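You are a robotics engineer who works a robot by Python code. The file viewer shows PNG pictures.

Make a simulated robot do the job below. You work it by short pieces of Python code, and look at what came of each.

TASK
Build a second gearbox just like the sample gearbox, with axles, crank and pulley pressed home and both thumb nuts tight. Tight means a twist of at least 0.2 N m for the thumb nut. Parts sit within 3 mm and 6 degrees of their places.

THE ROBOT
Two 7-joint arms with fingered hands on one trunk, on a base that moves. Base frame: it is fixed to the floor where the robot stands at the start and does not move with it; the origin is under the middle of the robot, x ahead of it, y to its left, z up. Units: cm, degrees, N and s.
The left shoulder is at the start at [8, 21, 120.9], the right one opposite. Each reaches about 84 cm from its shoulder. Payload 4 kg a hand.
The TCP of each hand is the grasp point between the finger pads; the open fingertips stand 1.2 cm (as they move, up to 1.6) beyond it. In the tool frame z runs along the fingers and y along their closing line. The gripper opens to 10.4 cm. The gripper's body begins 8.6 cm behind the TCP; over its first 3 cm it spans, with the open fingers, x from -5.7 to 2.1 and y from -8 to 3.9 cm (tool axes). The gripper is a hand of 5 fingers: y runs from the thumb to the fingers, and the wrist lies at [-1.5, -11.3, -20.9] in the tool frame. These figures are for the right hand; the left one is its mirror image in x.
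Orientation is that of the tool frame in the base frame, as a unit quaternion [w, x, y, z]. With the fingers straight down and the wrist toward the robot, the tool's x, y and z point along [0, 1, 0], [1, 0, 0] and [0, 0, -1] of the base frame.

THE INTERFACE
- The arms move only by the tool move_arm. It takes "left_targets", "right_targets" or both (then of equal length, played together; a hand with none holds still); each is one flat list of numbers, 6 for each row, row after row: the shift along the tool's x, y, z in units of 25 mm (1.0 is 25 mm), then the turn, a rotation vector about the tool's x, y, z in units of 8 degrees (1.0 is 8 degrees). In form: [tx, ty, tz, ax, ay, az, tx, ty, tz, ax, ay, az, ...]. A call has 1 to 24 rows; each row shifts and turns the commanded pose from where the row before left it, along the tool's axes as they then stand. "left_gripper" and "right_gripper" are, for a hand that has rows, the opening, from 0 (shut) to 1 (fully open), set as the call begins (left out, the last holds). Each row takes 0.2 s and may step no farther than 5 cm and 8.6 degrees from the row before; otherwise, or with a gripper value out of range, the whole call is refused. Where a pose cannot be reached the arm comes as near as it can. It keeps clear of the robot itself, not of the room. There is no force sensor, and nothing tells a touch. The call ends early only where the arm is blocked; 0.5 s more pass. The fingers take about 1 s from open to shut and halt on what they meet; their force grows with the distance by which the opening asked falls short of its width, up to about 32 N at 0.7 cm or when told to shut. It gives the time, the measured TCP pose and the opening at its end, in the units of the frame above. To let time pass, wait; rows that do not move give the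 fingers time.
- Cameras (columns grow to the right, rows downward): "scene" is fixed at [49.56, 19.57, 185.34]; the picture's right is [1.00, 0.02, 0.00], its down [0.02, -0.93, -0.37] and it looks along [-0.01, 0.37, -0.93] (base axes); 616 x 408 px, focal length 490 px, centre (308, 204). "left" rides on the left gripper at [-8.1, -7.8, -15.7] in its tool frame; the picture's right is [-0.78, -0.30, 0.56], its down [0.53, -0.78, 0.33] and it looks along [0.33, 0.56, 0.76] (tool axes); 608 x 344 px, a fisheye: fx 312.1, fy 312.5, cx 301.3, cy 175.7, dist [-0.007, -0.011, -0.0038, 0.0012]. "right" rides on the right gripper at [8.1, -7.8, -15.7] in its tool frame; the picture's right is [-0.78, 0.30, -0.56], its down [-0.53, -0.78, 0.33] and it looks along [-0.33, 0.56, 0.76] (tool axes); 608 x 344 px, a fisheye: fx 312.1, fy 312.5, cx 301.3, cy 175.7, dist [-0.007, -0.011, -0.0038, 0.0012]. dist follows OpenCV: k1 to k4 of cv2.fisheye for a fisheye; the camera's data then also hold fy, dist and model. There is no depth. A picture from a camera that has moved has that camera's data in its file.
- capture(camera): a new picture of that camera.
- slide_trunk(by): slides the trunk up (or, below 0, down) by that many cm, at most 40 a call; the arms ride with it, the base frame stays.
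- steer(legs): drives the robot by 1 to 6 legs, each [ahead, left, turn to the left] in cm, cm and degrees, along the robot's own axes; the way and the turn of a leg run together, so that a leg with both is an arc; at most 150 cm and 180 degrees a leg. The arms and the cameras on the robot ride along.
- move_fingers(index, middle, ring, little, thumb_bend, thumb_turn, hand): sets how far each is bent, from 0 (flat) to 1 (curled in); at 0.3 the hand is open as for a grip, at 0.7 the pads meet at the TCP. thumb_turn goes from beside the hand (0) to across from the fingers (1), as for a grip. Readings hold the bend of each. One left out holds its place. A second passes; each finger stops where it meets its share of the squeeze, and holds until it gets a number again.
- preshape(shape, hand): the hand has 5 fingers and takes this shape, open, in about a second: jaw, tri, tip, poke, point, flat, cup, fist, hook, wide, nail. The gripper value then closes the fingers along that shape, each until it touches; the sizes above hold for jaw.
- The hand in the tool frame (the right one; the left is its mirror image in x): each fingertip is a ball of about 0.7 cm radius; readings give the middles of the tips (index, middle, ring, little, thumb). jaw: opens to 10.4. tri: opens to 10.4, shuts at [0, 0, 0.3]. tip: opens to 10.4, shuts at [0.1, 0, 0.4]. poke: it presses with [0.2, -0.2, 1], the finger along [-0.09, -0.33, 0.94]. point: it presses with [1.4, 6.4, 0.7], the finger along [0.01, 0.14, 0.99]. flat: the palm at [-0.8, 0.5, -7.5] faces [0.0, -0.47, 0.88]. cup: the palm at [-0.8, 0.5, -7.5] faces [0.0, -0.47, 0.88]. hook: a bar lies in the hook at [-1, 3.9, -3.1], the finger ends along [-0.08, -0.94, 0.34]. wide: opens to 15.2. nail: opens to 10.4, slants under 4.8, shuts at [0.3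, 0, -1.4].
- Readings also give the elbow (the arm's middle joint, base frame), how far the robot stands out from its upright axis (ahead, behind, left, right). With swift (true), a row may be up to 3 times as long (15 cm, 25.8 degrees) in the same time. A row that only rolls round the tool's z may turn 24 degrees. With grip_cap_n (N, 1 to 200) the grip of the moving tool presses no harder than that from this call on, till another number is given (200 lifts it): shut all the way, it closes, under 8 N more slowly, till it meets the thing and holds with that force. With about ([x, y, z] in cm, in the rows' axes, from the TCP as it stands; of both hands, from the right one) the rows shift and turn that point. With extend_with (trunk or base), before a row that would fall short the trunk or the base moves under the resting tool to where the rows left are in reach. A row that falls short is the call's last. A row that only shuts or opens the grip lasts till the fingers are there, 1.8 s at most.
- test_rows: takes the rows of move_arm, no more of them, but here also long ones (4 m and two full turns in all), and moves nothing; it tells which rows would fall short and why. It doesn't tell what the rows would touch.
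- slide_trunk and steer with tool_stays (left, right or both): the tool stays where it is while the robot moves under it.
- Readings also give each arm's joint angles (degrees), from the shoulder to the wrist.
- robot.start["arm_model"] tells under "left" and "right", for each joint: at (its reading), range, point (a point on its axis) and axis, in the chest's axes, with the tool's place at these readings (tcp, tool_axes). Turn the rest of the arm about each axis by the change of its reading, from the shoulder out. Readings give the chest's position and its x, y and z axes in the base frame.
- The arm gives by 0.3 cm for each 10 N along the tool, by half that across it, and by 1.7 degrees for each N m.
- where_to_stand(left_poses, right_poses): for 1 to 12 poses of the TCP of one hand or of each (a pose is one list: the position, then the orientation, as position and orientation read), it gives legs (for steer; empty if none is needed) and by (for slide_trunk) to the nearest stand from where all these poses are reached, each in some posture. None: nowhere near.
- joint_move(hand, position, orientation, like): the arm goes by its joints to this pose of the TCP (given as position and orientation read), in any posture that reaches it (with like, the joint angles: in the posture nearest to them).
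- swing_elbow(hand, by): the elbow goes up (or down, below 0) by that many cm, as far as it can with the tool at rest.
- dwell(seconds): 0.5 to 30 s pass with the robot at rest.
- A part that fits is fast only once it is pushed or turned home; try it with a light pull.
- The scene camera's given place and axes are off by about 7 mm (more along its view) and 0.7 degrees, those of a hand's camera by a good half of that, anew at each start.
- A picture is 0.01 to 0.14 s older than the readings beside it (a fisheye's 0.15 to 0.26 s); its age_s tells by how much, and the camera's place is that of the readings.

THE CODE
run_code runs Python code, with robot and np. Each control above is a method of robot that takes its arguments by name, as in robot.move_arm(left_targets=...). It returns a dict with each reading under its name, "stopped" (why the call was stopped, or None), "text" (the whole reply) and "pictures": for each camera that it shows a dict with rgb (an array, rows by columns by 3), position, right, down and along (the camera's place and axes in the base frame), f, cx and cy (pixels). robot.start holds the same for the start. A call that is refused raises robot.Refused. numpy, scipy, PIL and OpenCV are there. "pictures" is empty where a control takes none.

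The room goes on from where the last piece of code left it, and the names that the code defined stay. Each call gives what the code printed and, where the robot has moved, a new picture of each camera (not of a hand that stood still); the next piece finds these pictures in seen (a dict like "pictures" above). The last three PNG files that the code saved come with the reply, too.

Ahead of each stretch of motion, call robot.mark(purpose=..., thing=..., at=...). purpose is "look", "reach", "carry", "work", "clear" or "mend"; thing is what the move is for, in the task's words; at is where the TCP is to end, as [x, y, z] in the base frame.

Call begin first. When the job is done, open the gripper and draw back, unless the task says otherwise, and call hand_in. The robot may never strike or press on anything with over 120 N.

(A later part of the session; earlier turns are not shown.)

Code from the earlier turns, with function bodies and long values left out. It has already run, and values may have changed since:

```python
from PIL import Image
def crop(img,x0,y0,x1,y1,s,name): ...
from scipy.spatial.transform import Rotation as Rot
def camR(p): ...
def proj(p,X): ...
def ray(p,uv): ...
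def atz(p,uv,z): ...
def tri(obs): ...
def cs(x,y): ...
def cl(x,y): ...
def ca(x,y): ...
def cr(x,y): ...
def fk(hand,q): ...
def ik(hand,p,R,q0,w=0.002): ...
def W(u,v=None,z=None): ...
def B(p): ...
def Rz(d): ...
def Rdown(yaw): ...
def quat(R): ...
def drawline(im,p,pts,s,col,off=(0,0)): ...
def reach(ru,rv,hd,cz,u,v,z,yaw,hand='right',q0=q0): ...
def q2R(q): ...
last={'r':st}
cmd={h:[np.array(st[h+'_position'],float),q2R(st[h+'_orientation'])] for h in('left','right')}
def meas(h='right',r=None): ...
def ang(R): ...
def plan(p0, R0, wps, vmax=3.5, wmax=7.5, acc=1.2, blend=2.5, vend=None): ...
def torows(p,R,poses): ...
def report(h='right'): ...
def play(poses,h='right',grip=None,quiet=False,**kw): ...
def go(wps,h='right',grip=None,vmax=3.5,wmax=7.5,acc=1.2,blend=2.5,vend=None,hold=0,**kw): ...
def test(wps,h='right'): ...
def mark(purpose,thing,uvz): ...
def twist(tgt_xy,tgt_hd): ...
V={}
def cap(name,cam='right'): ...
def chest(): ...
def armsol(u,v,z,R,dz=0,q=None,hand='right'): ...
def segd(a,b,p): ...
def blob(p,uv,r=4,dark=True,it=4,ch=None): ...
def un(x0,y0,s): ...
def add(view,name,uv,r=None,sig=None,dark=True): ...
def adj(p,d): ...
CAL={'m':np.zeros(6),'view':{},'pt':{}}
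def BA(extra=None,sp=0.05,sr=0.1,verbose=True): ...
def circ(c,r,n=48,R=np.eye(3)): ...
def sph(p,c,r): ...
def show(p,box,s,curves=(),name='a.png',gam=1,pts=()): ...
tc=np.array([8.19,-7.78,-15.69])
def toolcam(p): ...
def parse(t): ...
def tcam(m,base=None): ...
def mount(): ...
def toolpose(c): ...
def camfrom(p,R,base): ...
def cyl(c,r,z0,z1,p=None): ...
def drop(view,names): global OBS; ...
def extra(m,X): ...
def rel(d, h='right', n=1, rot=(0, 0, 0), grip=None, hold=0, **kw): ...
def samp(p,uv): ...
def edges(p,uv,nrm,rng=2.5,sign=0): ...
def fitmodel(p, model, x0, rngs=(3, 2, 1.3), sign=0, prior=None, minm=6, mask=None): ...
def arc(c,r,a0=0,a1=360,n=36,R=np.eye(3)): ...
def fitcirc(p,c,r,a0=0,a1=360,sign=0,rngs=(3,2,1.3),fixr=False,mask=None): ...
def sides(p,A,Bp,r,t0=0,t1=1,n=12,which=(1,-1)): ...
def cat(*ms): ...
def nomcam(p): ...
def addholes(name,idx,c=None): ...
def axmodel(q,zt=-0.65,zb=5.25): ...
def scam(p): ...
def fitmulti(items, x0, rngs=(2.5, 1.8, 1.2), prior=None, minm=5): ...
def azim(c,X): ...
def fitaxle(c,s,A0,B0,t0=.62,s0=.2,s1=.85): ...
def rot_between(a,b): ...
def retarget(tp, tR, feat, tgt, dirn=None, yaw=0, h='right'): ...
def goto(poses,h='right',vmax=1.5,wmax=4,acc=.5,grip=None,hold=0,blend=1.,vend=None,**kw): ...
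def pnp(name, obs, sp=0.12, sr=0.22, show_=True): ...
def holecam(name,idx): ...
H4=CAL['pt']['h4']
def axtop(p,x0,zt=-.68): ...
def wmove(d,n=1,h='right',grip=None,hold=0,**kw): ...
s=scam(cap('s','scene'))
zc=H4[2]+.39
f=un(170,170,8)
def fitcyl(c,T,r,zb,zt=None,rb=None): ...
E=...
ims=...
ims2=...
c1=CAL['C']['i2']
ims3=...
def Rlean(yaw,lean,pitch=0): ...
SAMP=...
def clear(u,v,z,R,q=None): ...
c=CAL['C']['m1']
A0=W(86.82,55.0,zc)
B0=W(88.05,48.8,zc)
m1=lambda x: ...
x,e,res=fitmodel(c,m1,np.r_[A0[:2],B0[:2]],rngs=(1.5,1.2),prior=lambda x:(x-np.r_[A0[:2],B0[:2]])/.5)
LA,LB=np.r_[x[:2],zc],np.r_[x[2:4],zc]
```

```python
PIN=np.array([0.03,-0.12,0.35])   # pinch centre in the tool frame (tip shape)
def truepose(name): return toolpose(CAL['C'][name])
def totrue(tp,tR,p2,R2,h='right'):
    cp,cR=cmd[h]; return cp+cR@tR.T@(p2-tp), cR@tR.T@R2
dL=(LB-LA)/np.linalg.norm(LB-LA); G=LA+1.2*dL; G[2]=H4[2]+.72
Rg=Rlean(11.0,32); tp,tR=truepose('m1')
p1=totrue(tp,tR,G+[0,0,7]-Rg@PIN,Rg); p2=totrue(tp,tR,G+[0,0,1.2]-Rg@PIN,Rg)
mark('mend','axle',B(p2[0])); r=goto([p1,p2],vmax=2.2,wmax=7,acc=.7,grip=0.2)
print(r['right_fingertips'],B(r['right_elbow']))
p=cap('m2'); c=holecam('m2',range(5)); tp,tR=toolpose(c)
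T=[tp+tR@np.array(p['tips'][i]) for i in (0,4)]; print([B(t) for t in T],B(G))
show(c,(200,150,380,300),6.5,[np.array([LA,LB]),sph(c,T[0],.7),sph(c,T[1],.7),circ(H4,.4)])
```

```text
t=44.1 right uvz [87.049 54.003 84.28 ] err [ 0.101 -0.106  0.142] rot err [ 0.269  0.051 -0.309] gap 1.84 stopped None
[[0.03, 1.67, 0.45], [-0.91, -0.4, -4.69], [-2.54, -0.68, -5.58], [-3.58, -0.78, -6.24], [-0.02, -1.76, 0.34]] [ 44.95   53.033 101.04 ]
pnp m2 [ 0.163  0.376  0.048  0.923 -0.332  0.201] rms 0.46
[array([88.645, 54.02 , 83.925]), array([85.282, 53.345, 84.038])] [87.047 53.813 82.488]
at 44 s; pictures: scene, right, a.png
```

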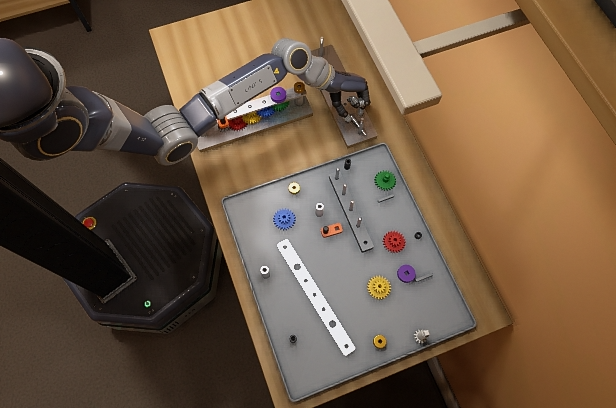

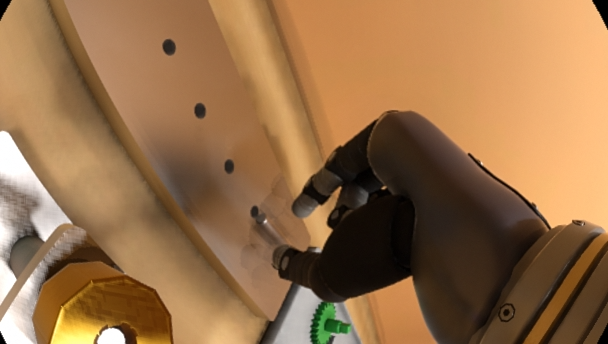

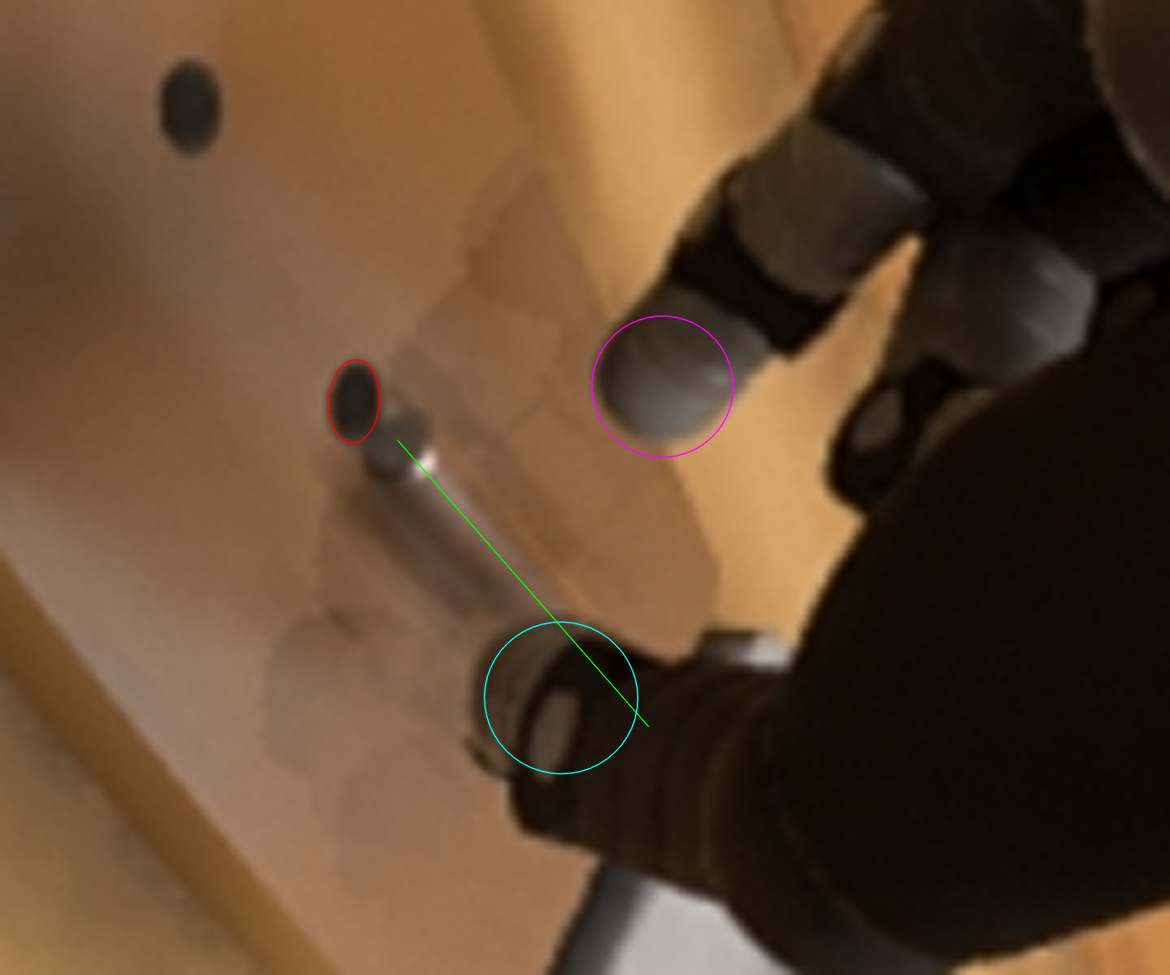

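```python
def inview(c,X,m=9): u,v=proj(c,X)[0]; return m<u<608-m and m<v<344-m
_holecam=holecam
def holecam(name,idx):
    c=nomcam(V[name]); return _holecam(name,[i for i in idx if inview(c,CAL['pt']['h%d'%i],10)])
c=holecam('m2',range(5))
addholes('m2',(1,2,3,4),c); addholes('m1',range(5),CAL['C']['m1']); addholes('i4',range(5),CAL['C']['i4'])
add('m1','studB',un(170,170,8)(997,577),sig=.3)
add('m2','grn',(349,328),sig=1.)
Ck=dict(CAL['C']); BA(extra,sp=0.1,sr=0.2); 
for k in Ck: CAL['C'].setdefault(k,Ck[k])
H4=CAL['pt']['h4']; print(B(H4),B(CAL['pt']['h0']),B(CAL['pt']['studB']),B(CAL['pt']['r4']))
c=CAL['C']['m2']; tp,tR=toolpose(c); p=V['m2']
LA=atz(CAL['C']['m1'],proj(Ck['m1'],LA)[0],H4[2]+.39); LB=atz(CAL['C']['m1'],proj(Ck['m1'],LB)[0],H4[2]+.39)
G=LA+1.2*dL; G[2]=H4[2]+.72
T=[tp+tR@np.array(p['tips'][i]) for i in (0,4)]; print([B(t) for t in T],B(G),B(tp+tR@PIN),B(ang(tR@Rg.T)))
```

```text
pnp m2 [-0.027  0.025  0.205 -0.115  0.133 -0.122] rms 0.06
m2 1 r 0.402 res 0.07 [0.002 0.002]
m2 2 r 0.396 res 0.08 [-0.    -0.001]
m2 3 r 0.396 res 0.07 [-0.005 -0.006]
m2 4 r 0.375 res 0.18 [0.002 0.003]
m1 0 r 0.392 res 0.06 [0.006 0.   ]
m1 1 r 0.400 res 0.05 [0.    0.001]
m1 2 r 0.399 res 0.07 [-0.008  0.002]
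m1 3 r 0.401 res 0.05 [-0.008  0.   ]
m1 4 r 0.398 res 0.13 [ 0.011 -0.005]
i4 0 r 0.401 res 0.05 [0. 0.]
i4 1 r 0.399 res 0.03 [0.003 0.002]
i4 2 r 0.401 res 0.04 [-0.005 -0.001]
i4 3 r 0.394 res 0.05 [ 0.002 -0.001]
i4 4 r 0.384 res 0.14 [0.001 0.012]
cost 48.116644751513945 mount [ 0.176  0.172  0.317 -0.281 -0.147 -0.082] sd [0.05  0.067 0.17  0.157 0.125 0.13 ]
g1 [ 0.118 -0.041 -0.117  0.197 -0.01   0.107] rms 0.14 []
i1 [-0.018 -0.047 -0.157  0.084 -0.077 -0.017] rms 0.16 []
i4 [-0.035  0.028  0.049 -0.065  0.044 -0.041] rms 0.04 []
m1 [-0.016  0.052  0.062  0.071  0.07   0.076] rms 0.12 []
m2 [ 0.     0.008  0.126 -0.084  0.1   -0.045] rms 0.46 []
sc [-0.022  0.374 -1.127 -0.447  0.573 -0.109] rms 0.10 []
start_l [-0.013 -0.059  0.003 -0.078 -0.037  0.082] rms 0.16 []
start_r [ 0.083  0.087  0.047 -0.021  0.027 -0.126] rms 0.12 []
w1 [-0.01   0.024  0.015 -0.143 -0.035 -0.061] rms 0.11 []
w2 [ 0.006  0.032  0.009 -0.27   0.11   0.383] rms 0.10 []
w3 [ 0.04   0.044  0.112 -0.007 -0.054 -0.062] rms 0.25 []
w4 [-0.183 -0.136 -0.13   0.149 -0.396 -0.152] rms 0.25 []
[86.928 55.401 81.791] [86.843 69.809 81.792] [86.945 50.055 88.249] [77.236 23.975 82.051]
[array([88.683, 54.008, 83.902]), array([85.311, 53.38 , 84.031])] [87.038 53.846 82.511] [86.915 53.724 83.991] [-0.069  0.144 -0.18 ]
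at 44 s; pictures: none, as the robot has not moved
```

```python
mark('mend','axle',B(cmd['right'][0])+[.08,.12,-1.55])
d0=np.array([.08,.12,-1.55]); p,R=cmd['right']
r=goto([(p+W(*d0),R)],vmax=.6,acc=.3,vend=.15)
print(r['right_fingertips'][0],r['right_fingertips'][4])
p=cap('m3'); c=holecam('m3',(1,2,3)); tp,tR=toolpose(c); print(B(tp+tR@PIN),B(G))
T=[tp+tR@np.array(p['tips'][i]) for i in (0,4)]; print([B(t) for t in T])
show(c,(220,170,360,290),8,[np.array([LA,LB]),sph(c,T[0],.7),sph(c,T[1],.7),circ(H4,.4)],gam=.7)
```

```text
t=45.3 right uvz [87.032 54.096 82.94 ] err [ 0.004 -0.133  0.352] rot err [ 0.214 -0.056 -0.073] gap 1.85 stopped None
[0.03, 1.67, 0.45] [-0.02, -1.76, 0.34]
pnp m3 [-0.006  0.048  0.078 -0.038  0.027 -0.04 ] rms 0.01
[86.99  53.838 82.668] [87.038 53.846 82.511]
[array([88.758, 54.123, 82.586]), array([85.386, 53.492, 82.701])]
at 45 s; pictures: scene, right, a.png
```

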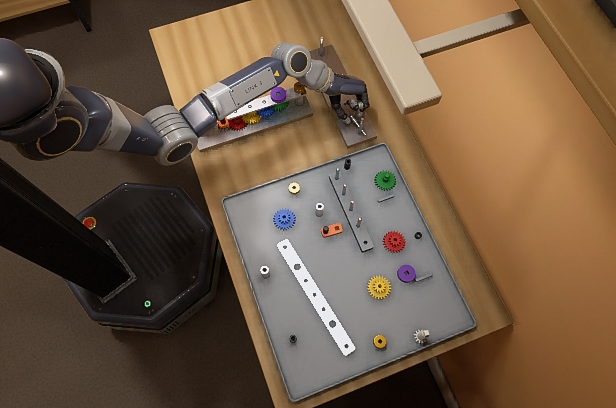

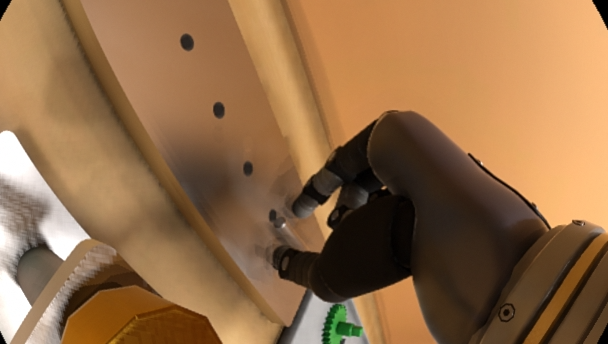

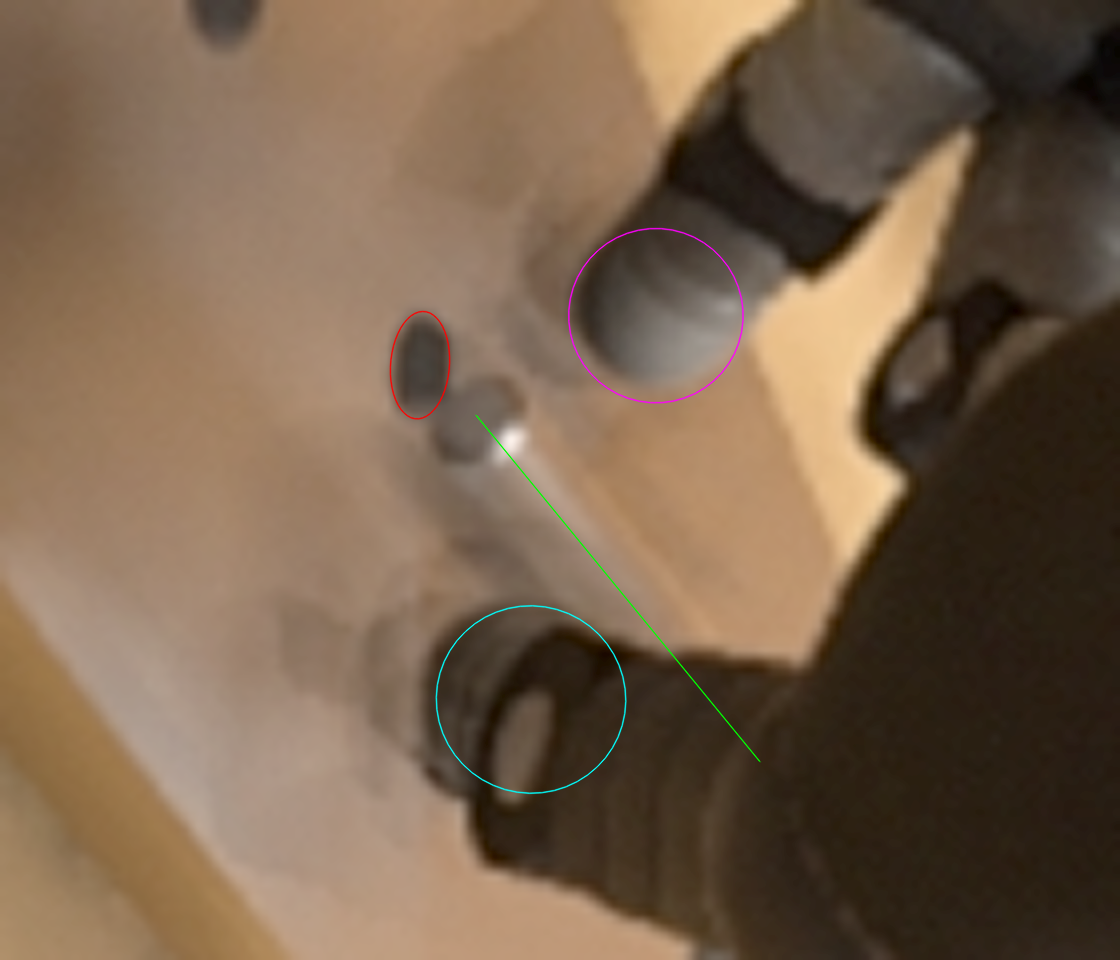

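```python
mark('mend','axle',B(cmd['right'][0])+[0,0,-.2])
r=wmove((0,0,-.2),1); print(r['right_fingertips'][0],r['right_fingertips'][4])
p=cap('m4'); c=holecam('m4',(1,2,3)); tp,tR=toolpose(c); print(B(tp+tR@PIN),B(G))
im1=show(c,(220,170,360,290),6,[np.array([LA,LB])],gam=.7,name=None)
r=wmove((0,0,0),1,grip=0,grip_cap_n=6); print(r['right_fingertips'][0],r['right_fingertips'][4])
p=cap('m5'); c=holecam('m5',(1,2,3)); tp,tR=toolpose(c); print(B(tp+tR@PIN),B(G))
T=[tp+tR@np.array(p['tips'][i]) for i in (0,4)]; print([B(t) for t in T])
im2=show(c,(220,170,360,290),6,[np.array([LA,LB])],gam=.7,name=None)
Image.fromarray(np.hstack([im1,im2])).save('a.png')
```

```text
t=46.0 right uvz [87.073 54.198 82.81 ] err [ 0.045 -0.031  0.422] rot err [ 0.125 -0.171 -0.207] gap 1.99 stopped None
[0.03, 1.67, 0.45] [-0.12, -1.87, 0.38]
pnp m4 [-0.042 -0.061  0.034  0.051 -0.022 -0.004] rms 0.02
[87.021 53.958 82.621] [87.038 53.846 82.511]
t=46.7 right uvz [87.25  54.289 83.02 ] err [0.222 0.059 0.632] rot err [ 0.205 -0.39  -0.084] gap 0.33 stopped None
[0.01, 1.39, 0.45] [0.06, -1.07, 0.28]
pnp m5 [-0.115  0.108  0.062 -0.129 -0.028 -0.085] rms 0.03
[87.106 54.012 82.647] [87.038 53.846 82.511]
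[array([88.602, 54.233, 82.582]), array([86.161, 53.892, 82.685])]
at 47 s; pictures: scene, right, a.png
```

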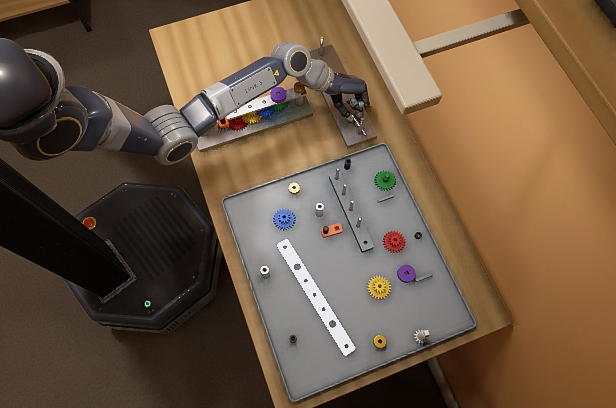

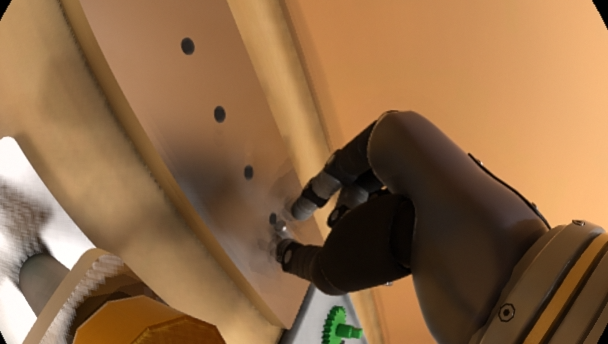

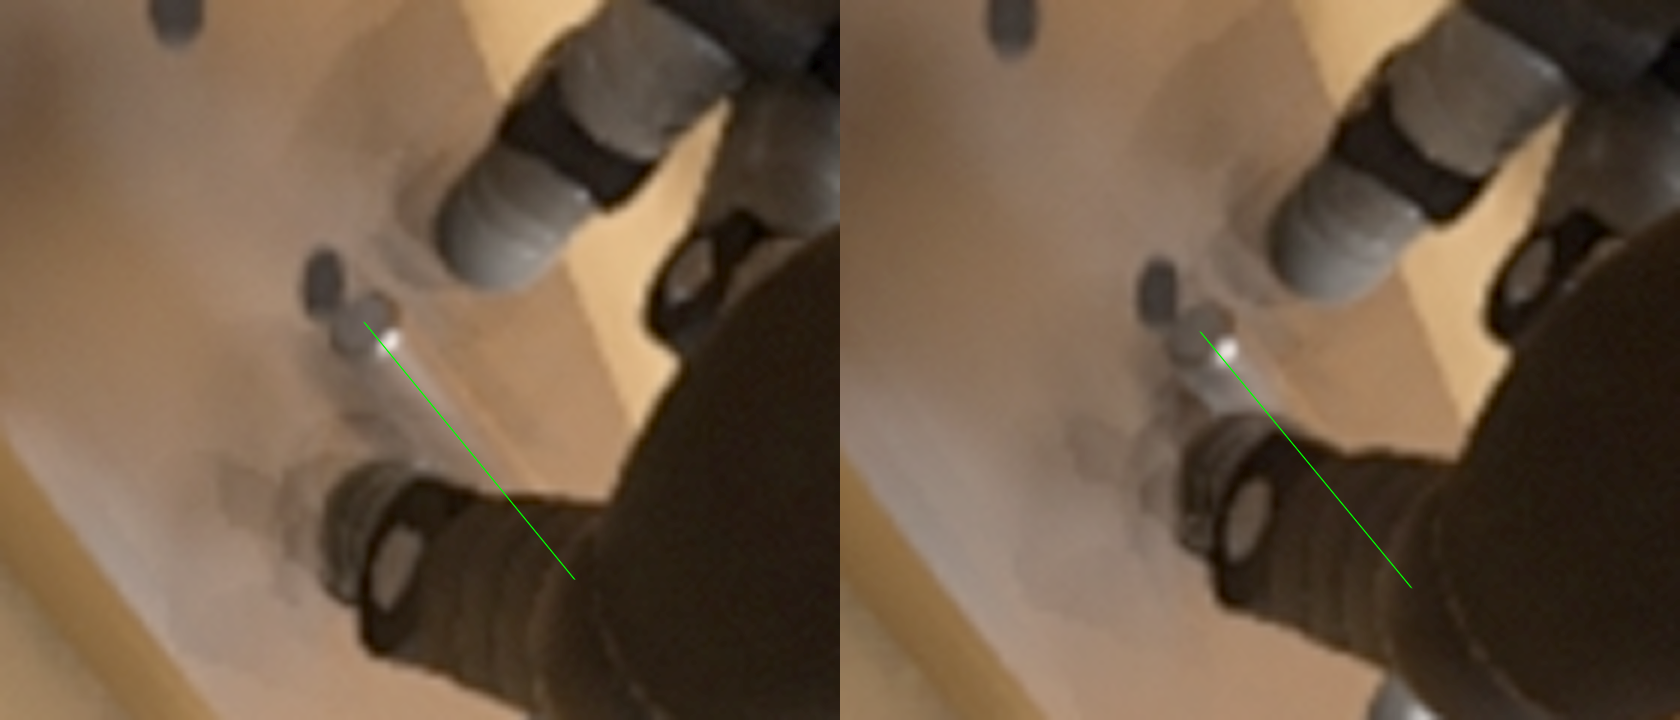

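```python
mark('mend','axle',B(cmd['right'][0])+[0,0,.4])
r=wmove((0,0,.38),2,hold=3); print(r['right_fingertips'][0],r['right_fingertips'][4])
p=cap('m6'); c=holecam('m6',(1,2,3)); tp,tR=toolpose(c); print(B(tp+tR@PIN),B(G))
T=[tp+tR@np.array(p['tips'][i]) for i in (0,4)]; print([B(t) for t in T])
show(c,(220,170,360,290),8,[np.array([LA,LB])],gam=.7)
```

```text
t=47.8 right uvz [87.016 54.297 82.99 ] err [-0.012  0.067  0.222] rot err [ 0.234 -0.08  -0.169] gap 0.0 stopped None
[0.08, 0.8, 0.47] [-0.07, -0.62, 0.31]
pnp m6 [ 0.012  0.023  0.07   0.005  0.083 -0.099] rms 0.01
[87.013 53.986 82.755] [87.038 53.846 82.511]
[array([87.921, 54.14 , 82.628]), array([86.534, 53.829, 82.841])]
at 48 s; pictures: scene, right, a.png
```

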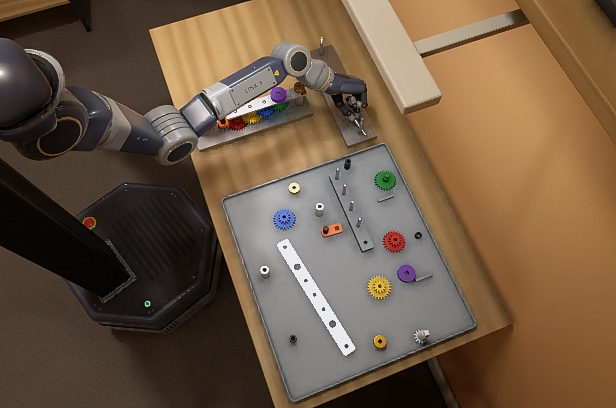

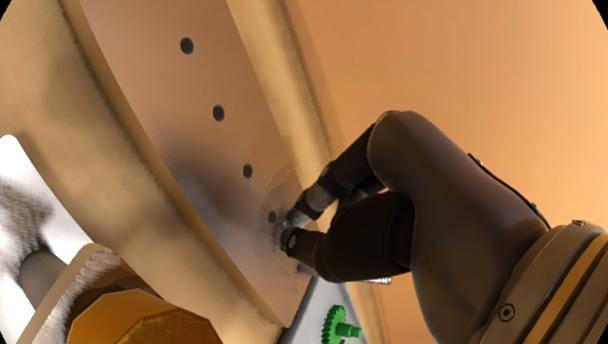

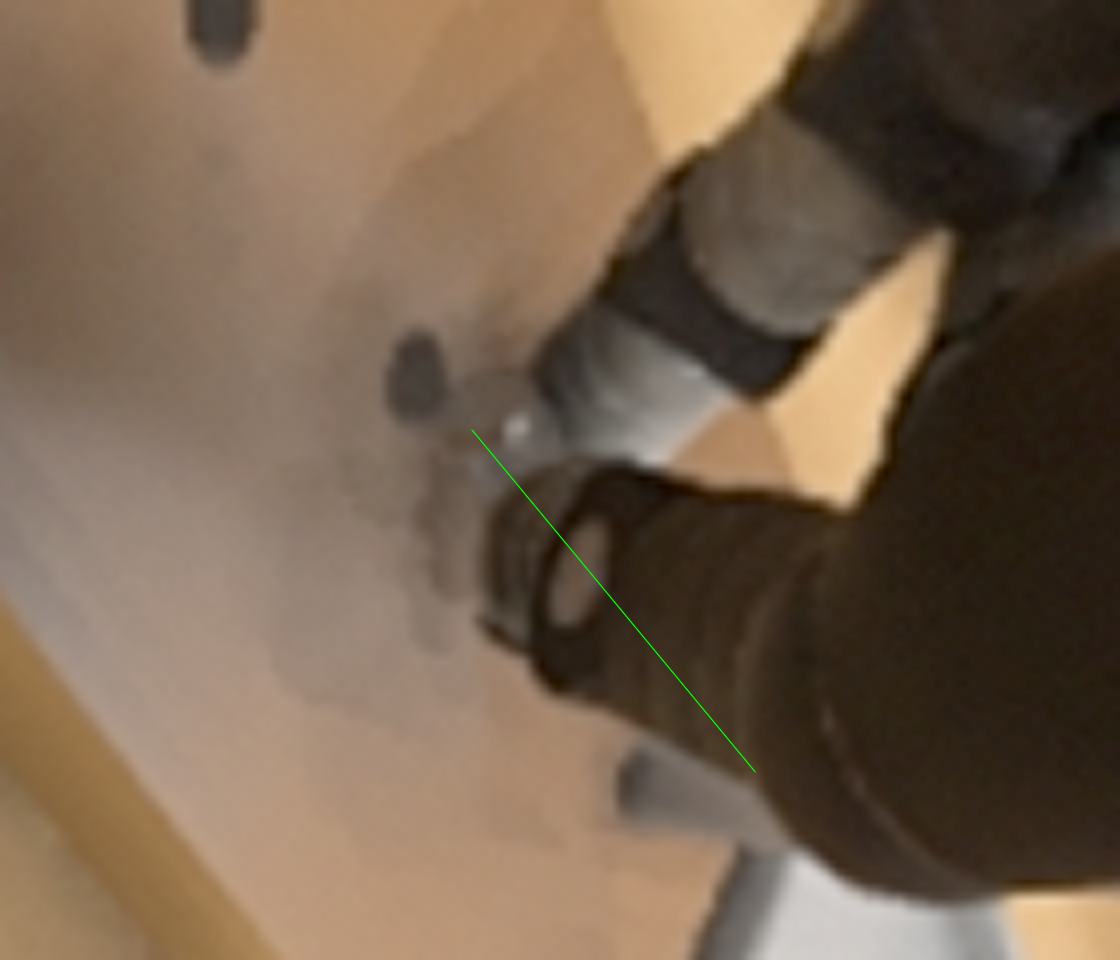

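```python
mark('mend','axle',B(cmd['right'][0])+[0,0,1.2])
r=wmove((0,0,.2),1,grip=0.2,hold=1,quiet=True)
r=wmove((0,0,1.0),2)
r=robot.preshape(shape='nail',hand='right'); last['r']=r; print(r['right_fingertips'])
r=wmove((0,0,0),1,grip=0.18); print(r['right_fingertips'],r['right_bend'])
p=cap('m7'); c=holecam('m7',(1,2,3)); tp,tR=toolpose(c)
T=[tp+tR@np.array(p['tips'][i]) for i in (0,4)]; print([B(t) for t in T],B(G))
show(c,(220,160,380,290),7.5,[np.array([LA,LB]),sph(c,T[0],.7),sph(c,T[1],.7)],gam=.6)
s=scam(cap('s','scene')); show(s,(325,85,385,145),16,[np.array([LA,LB])],'b.png',gam=.7)
```

```text
t=50.3 right uvz [86.965 54.091 84.05 ] err [-0.063 -0.138  0.082] rot err [ 0.284  0.206 -0.352] gap 1.98 stopped None
[[-0.01, 5.81, 0.19], [-0.94, -0.46, -4.71], [-2.49, -0.62, -5.62], [-3.59, -0.75, -6.24], [0.04, -5.88, 0.26]]
t=53.3 right uvz [87.001 54.098 84.09 ] err [-0.027 -0.131  0.122] rot err [ 0.284  0.206 -0.352] gap 1.9 stopped None
[[0.29, 1.6, -1.41], [-0.94, -0.46, -4.71], [-2.49, -0.62, -5.62], [-3.59, -0.75, -6.24], [0.18, -1.72, -1.59]] [0.73, 0.93, 0.95, 0.96, 0.5, 1.0]
pnp m7 [-0.129  0.061  0.026 -0.031 -0.107 -0.033] rms 0.03
[array([88.478, 55.322, 85.139]), array([85.219, 54.694, 85.365])] [87.038 53.846 82.511]
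at 53 s; pictures: scene, right, a.png, b.png
```

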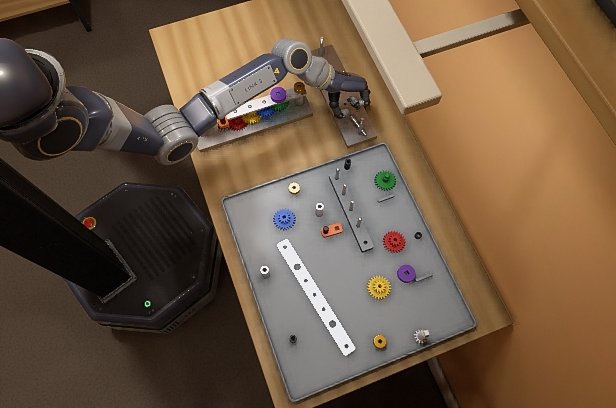

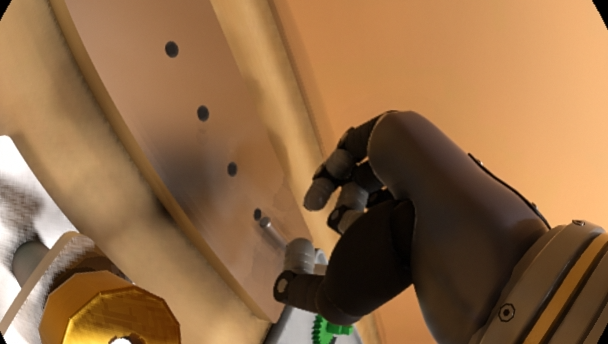

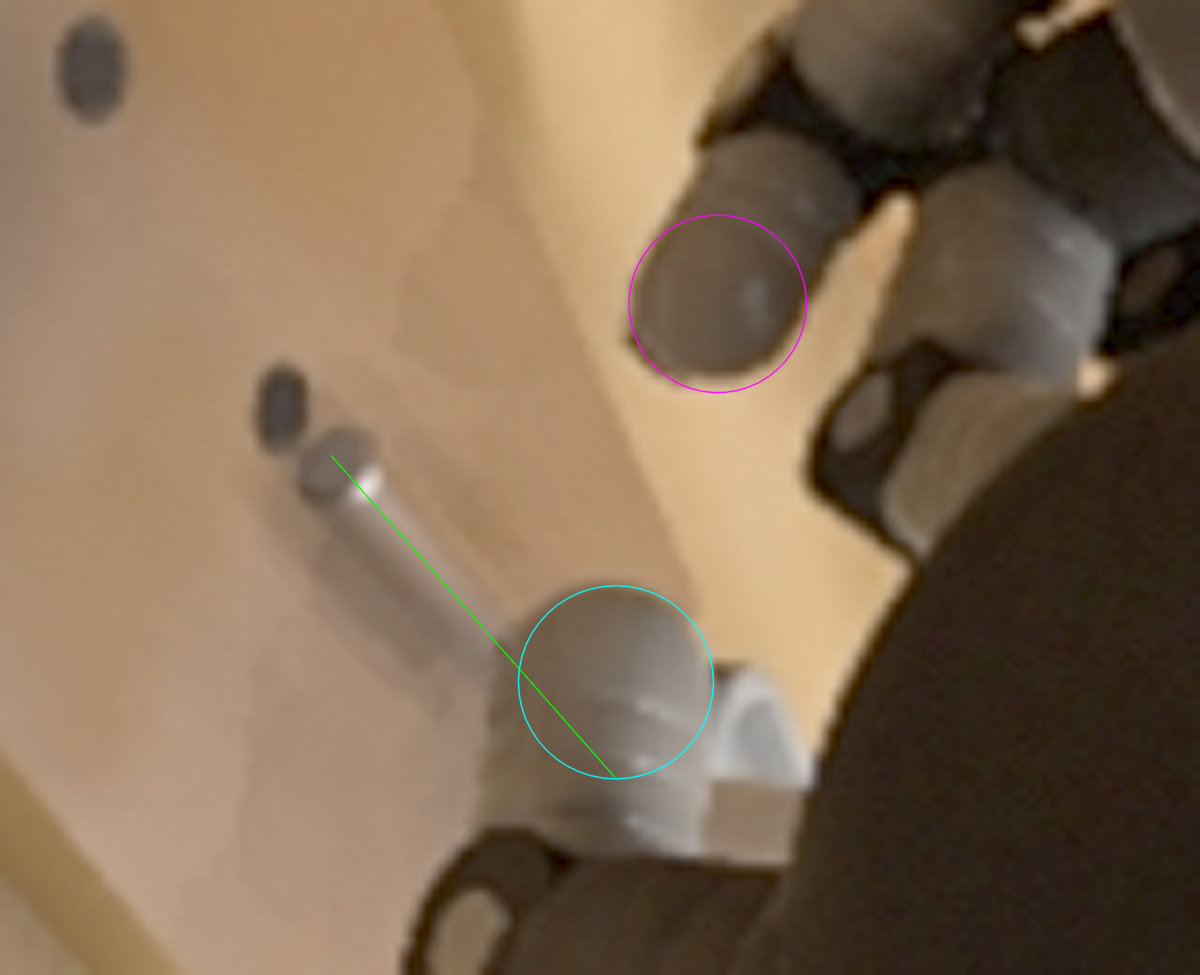

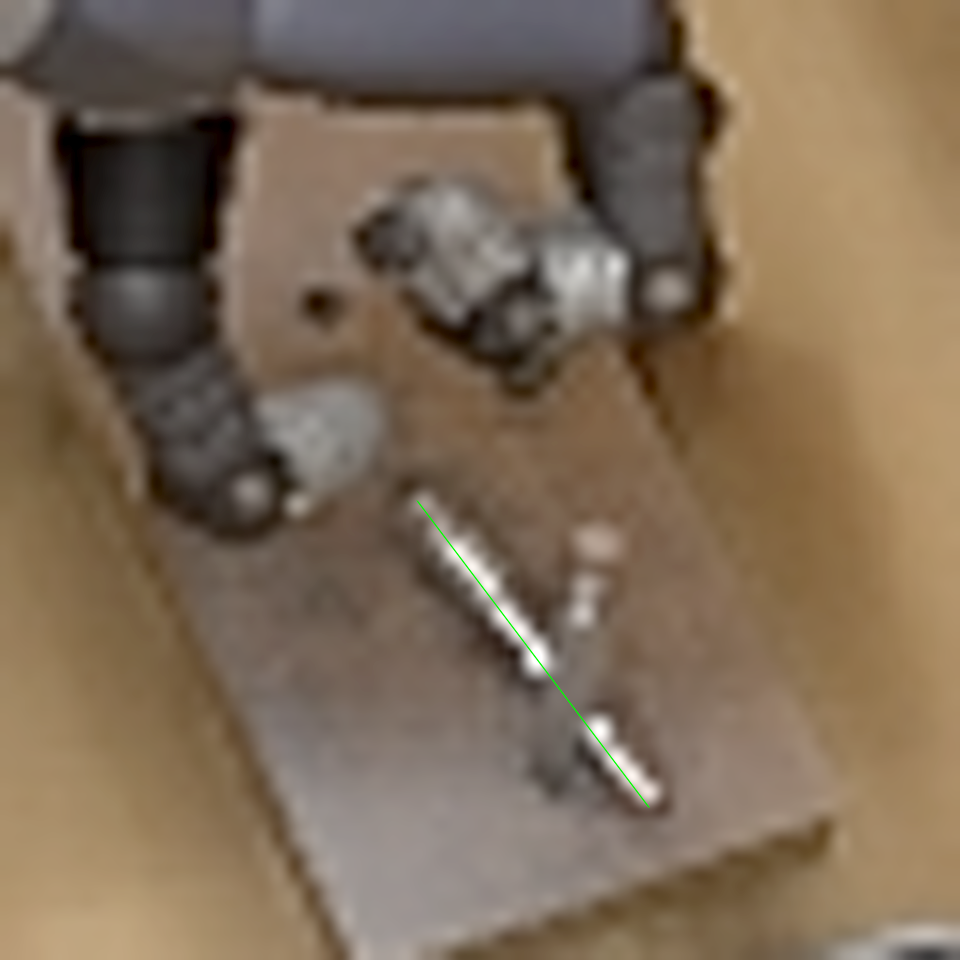

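```python
NP=np.array([0.24,-0.06,-1.5]); G=LA+1.0*dL; G[2]=H4[2]+.8
Rg=Rlean(11.0,24)
p1=totrue(tp,tR,G+[0,0,1.8]-Rg@NP,Rg); p2=totrue(tp,tR,G-Rg@NP,Rg)
clear(*B(G-Rg@NP),Rg)
mark('mend','axle',B(p2[0])); r=goto([p1,p2],vmax=1,wmax=4,acc=.35,vend=.15,blend=.8)
print(r['right_fingertips'])
p=cap('m8'); c=holecam('m8',(0,1,2,3)); tp,tR=toolpose(c)
T=[tp+tR@np.array(p['tips'][i]) for i in (0,4)]; print([B(t) for t in T],B(G))
show(c,(220,160,380,290),7.5,[np.array([LA,LB])],gam=.6)
s=scam(cap('s','scene')); show(s,(325,85,385,145),16,[np.array([LA,LB])],'b.png',gam=.7)
```

```text
e0.00 q [ -4.  34.  14.  54. -33. -50.   3.] el [ 45.  52. 101.] wr [ 75.  58. 101.] arm-sample 12.0 cam [76.1 65.9 93. ] handbase [81.5 56.6 93.6]
t=55.1 right uvz [87.221 53.308 81.39 ] err [ 0.047 -0.106  0.201] rot err [-0.15   0.146 -0.29 ] gap 1.9 stopped None
[[0.32, 1.73, -1.44], [-0.84, -0.36, -4.7], [-2.49, -0.62, -5.62], [-3.59, -0.75, -6.24], [0.26, -1.68, -1.48]]
pnp m8 [-0.087 -0.084  0.028 -0.056 -0.046  0.075] rms 0.05
[array([88.82 , 54.388, 82.585]), array([85.479, 53.707, 82.633])] [87.    54.042 82.591]
at 55 s; pictures: scene, right, a.png, b.png
```

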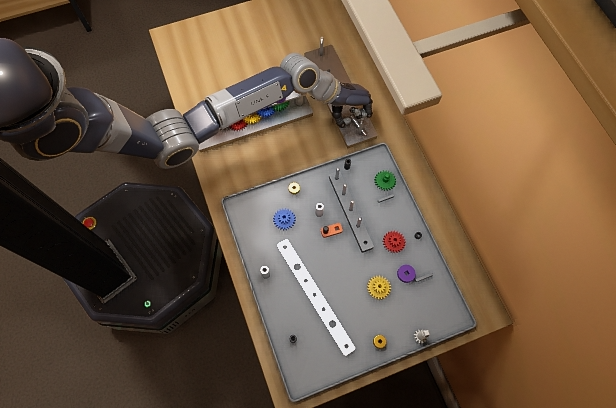

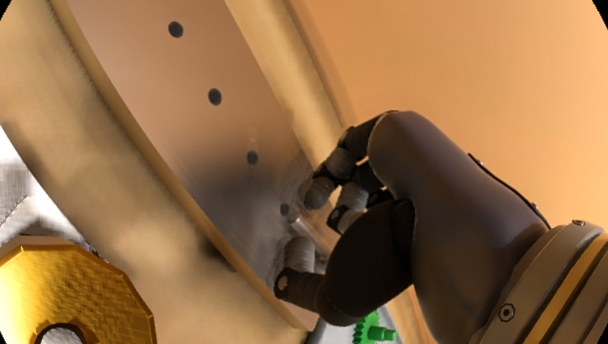

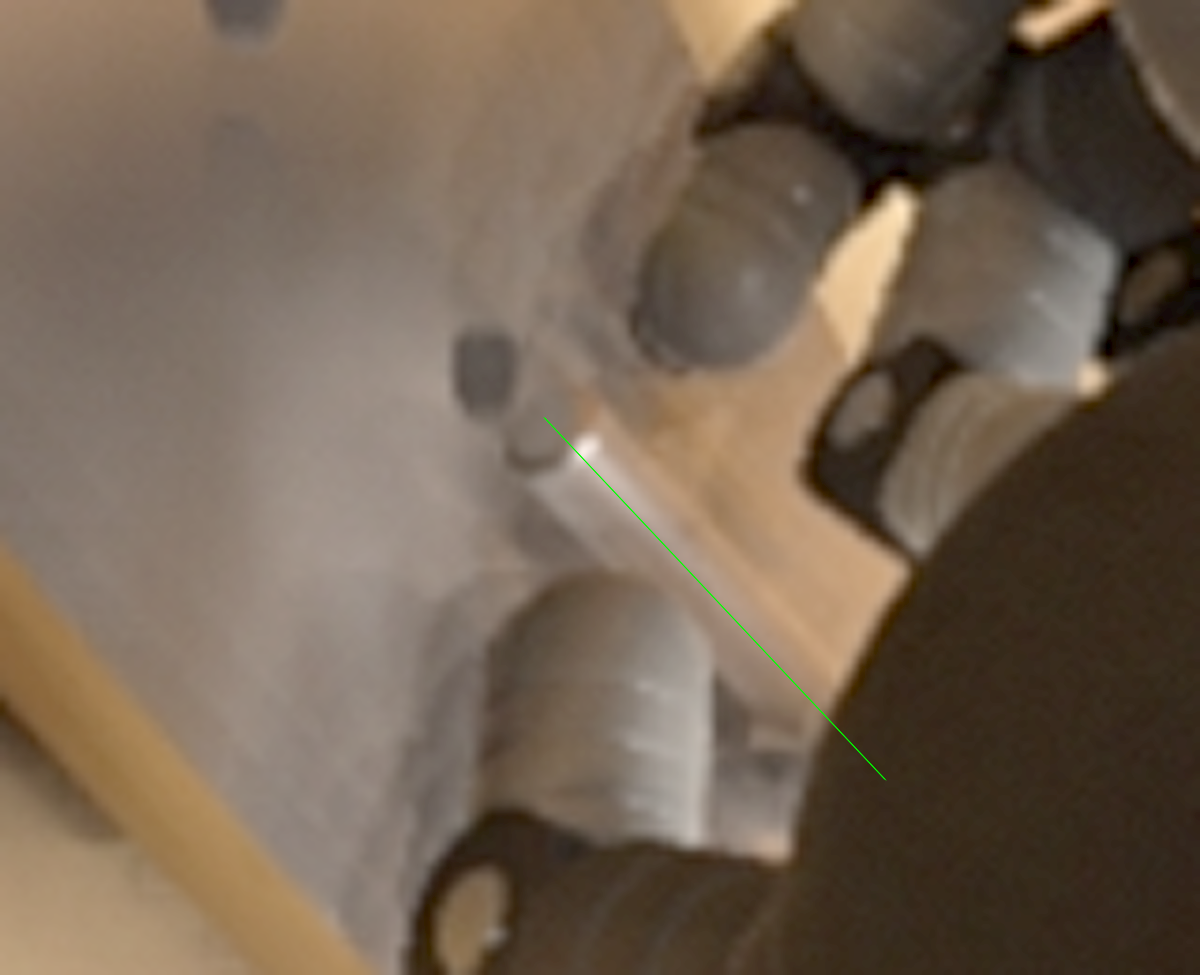

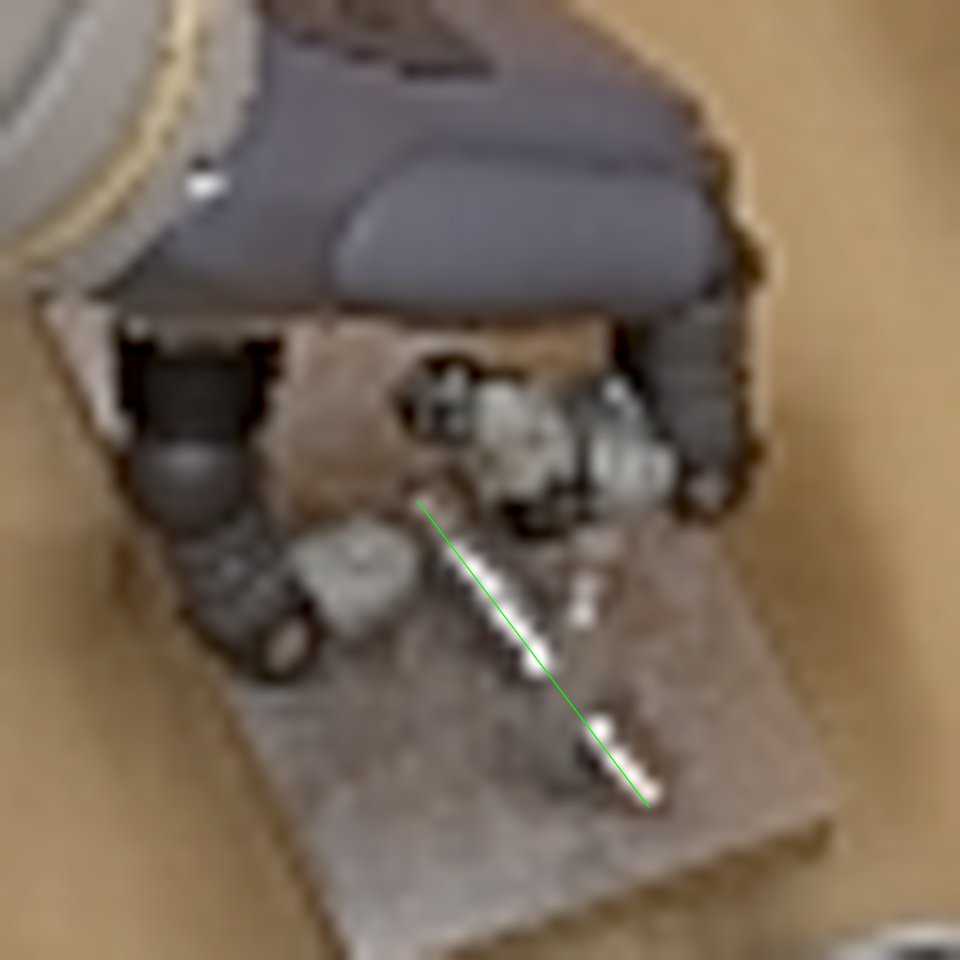

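```python
mark('mend','axle',B(cmd['right'][0])+[-.1,0,-.12])
r=wmove((-.1,0,-.12),1); print(r['right_fingertips'][0],r['right_fingertips'][4])
r=wmove((0,0,0),1,grip=0,grip_cap_n=5,hold=3); print(r['right_fingertips'][0],r['right_fingertips'][4])
p=cap('m9'); c=holecam('m9',(0,1,2,3)); tp,tR=toolpose(c)
T=[tp+tR@np.array(p['tips'][i]) for i in (0,4)]; print([B(t) for t in T],B(G))
show(c,(220,160,380,290),7.5,[np.array([LA,LB])],gam=.6)
```

```text
t=55.6 right uvz [87.273 53.33  81.24 ] err [ 0.199 -0.084  0.171] rot err [-0.183 -0.028 -0.311] gap 1.94 stopped None
[0.32, 1.73, -1.44] [0.26, -1.68, -1.48]
t=56.9 right uvz [87.288 53.314 81.27 ] err [ 0.213 -0.101  0.201] rot err [-0.022 -0.185 -0.215] gap 0.44 stopped None
[0.43, 0.72, -1.36] [0.35, -1.13, -1.49]
pnp m9 [ 0.017 -0.093  0.044 -0.035  0.128 -0.046] rms 0.07
[array([87.725, 54.305, 82.503]), array([85.911, 53.936, 82.646])] [87.    54.042 82.591]
at 57 s; pictures: scene, right, a.png
```

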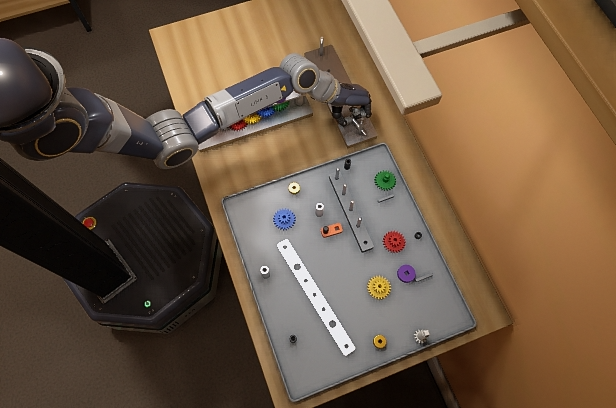

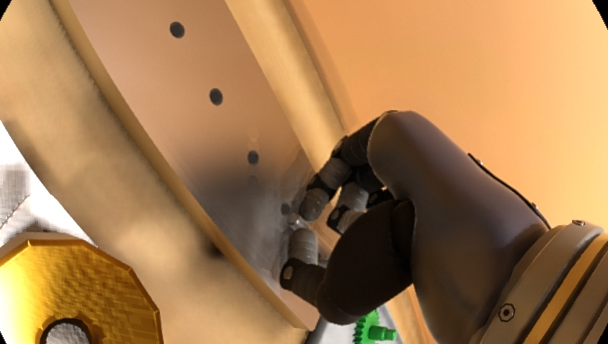

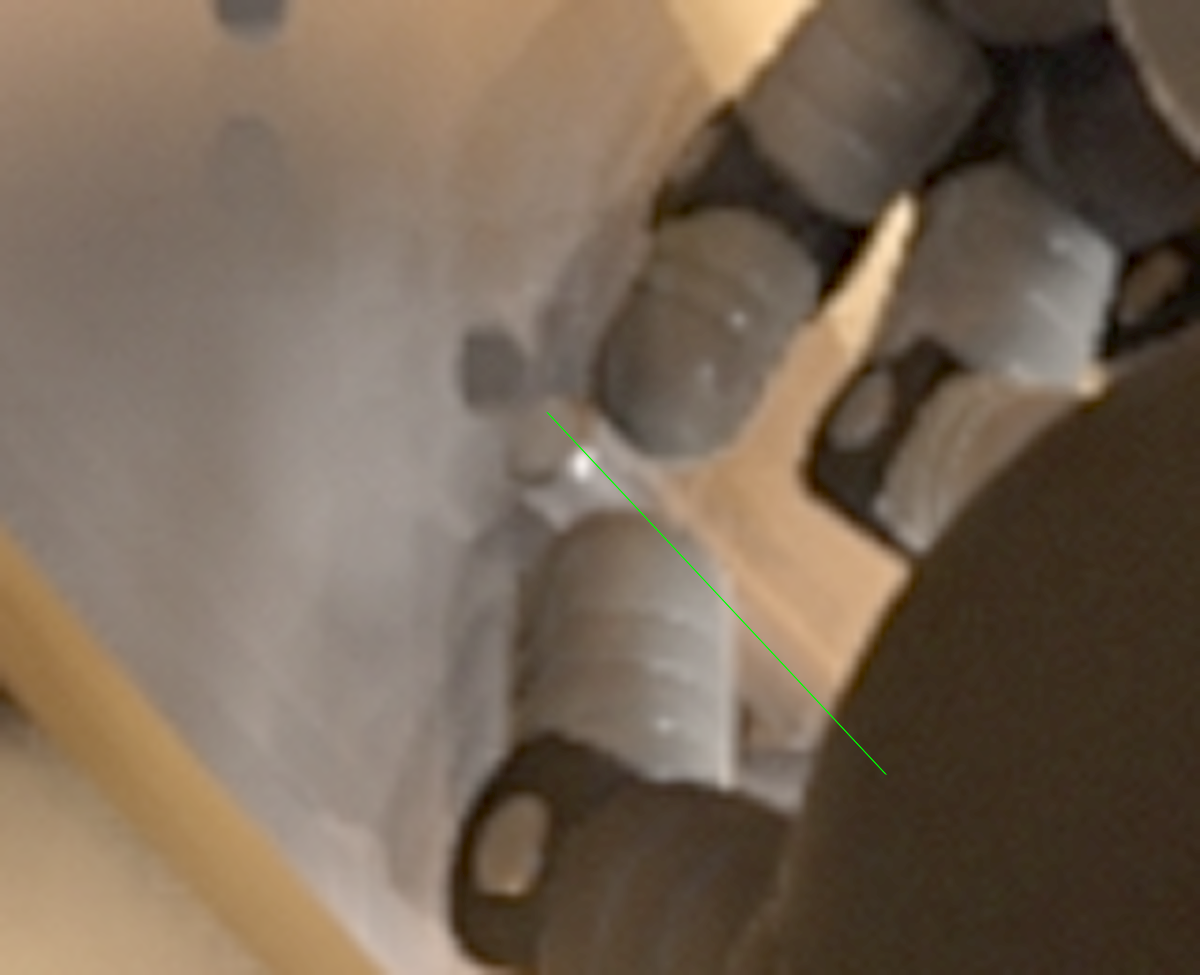

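```python
mark('mend','axle',B(cmd['right'][0])+[0,0,2])
r=wmove((0,0,2.0),4,hold=2); print(r['right_fingertips'][0],r['right_fingertips'][4])
p=cap('m10'); c=holecam('m10',(0,1,2,3,4)); tp,tR=toolpose(c)
show(c,(220,160,380,290),7.5,[np.array([LA,LB])],gam=.6)
s=scam(cap('s','scene')); show(s,(325,85,385,145),16,[np.array([LA,LB])],'b.png',gam=.7)
```

```text
t=58.6 right uvz [87.158 53.312 83.22 ] err [ 0.083 -0.102  0.151] rot err [ 0.323  0.101 -0.26 ] gap 0.0 stopped None
[0.34, 0.41, -1.37] [0.23, -0.83, -1.42]
pnp m10 [-0.05  -0.008  0.025 -0.074  0.006 -0.005] rms 0.04
at 59 s; pictures: scene, right, a.png, b.png
```

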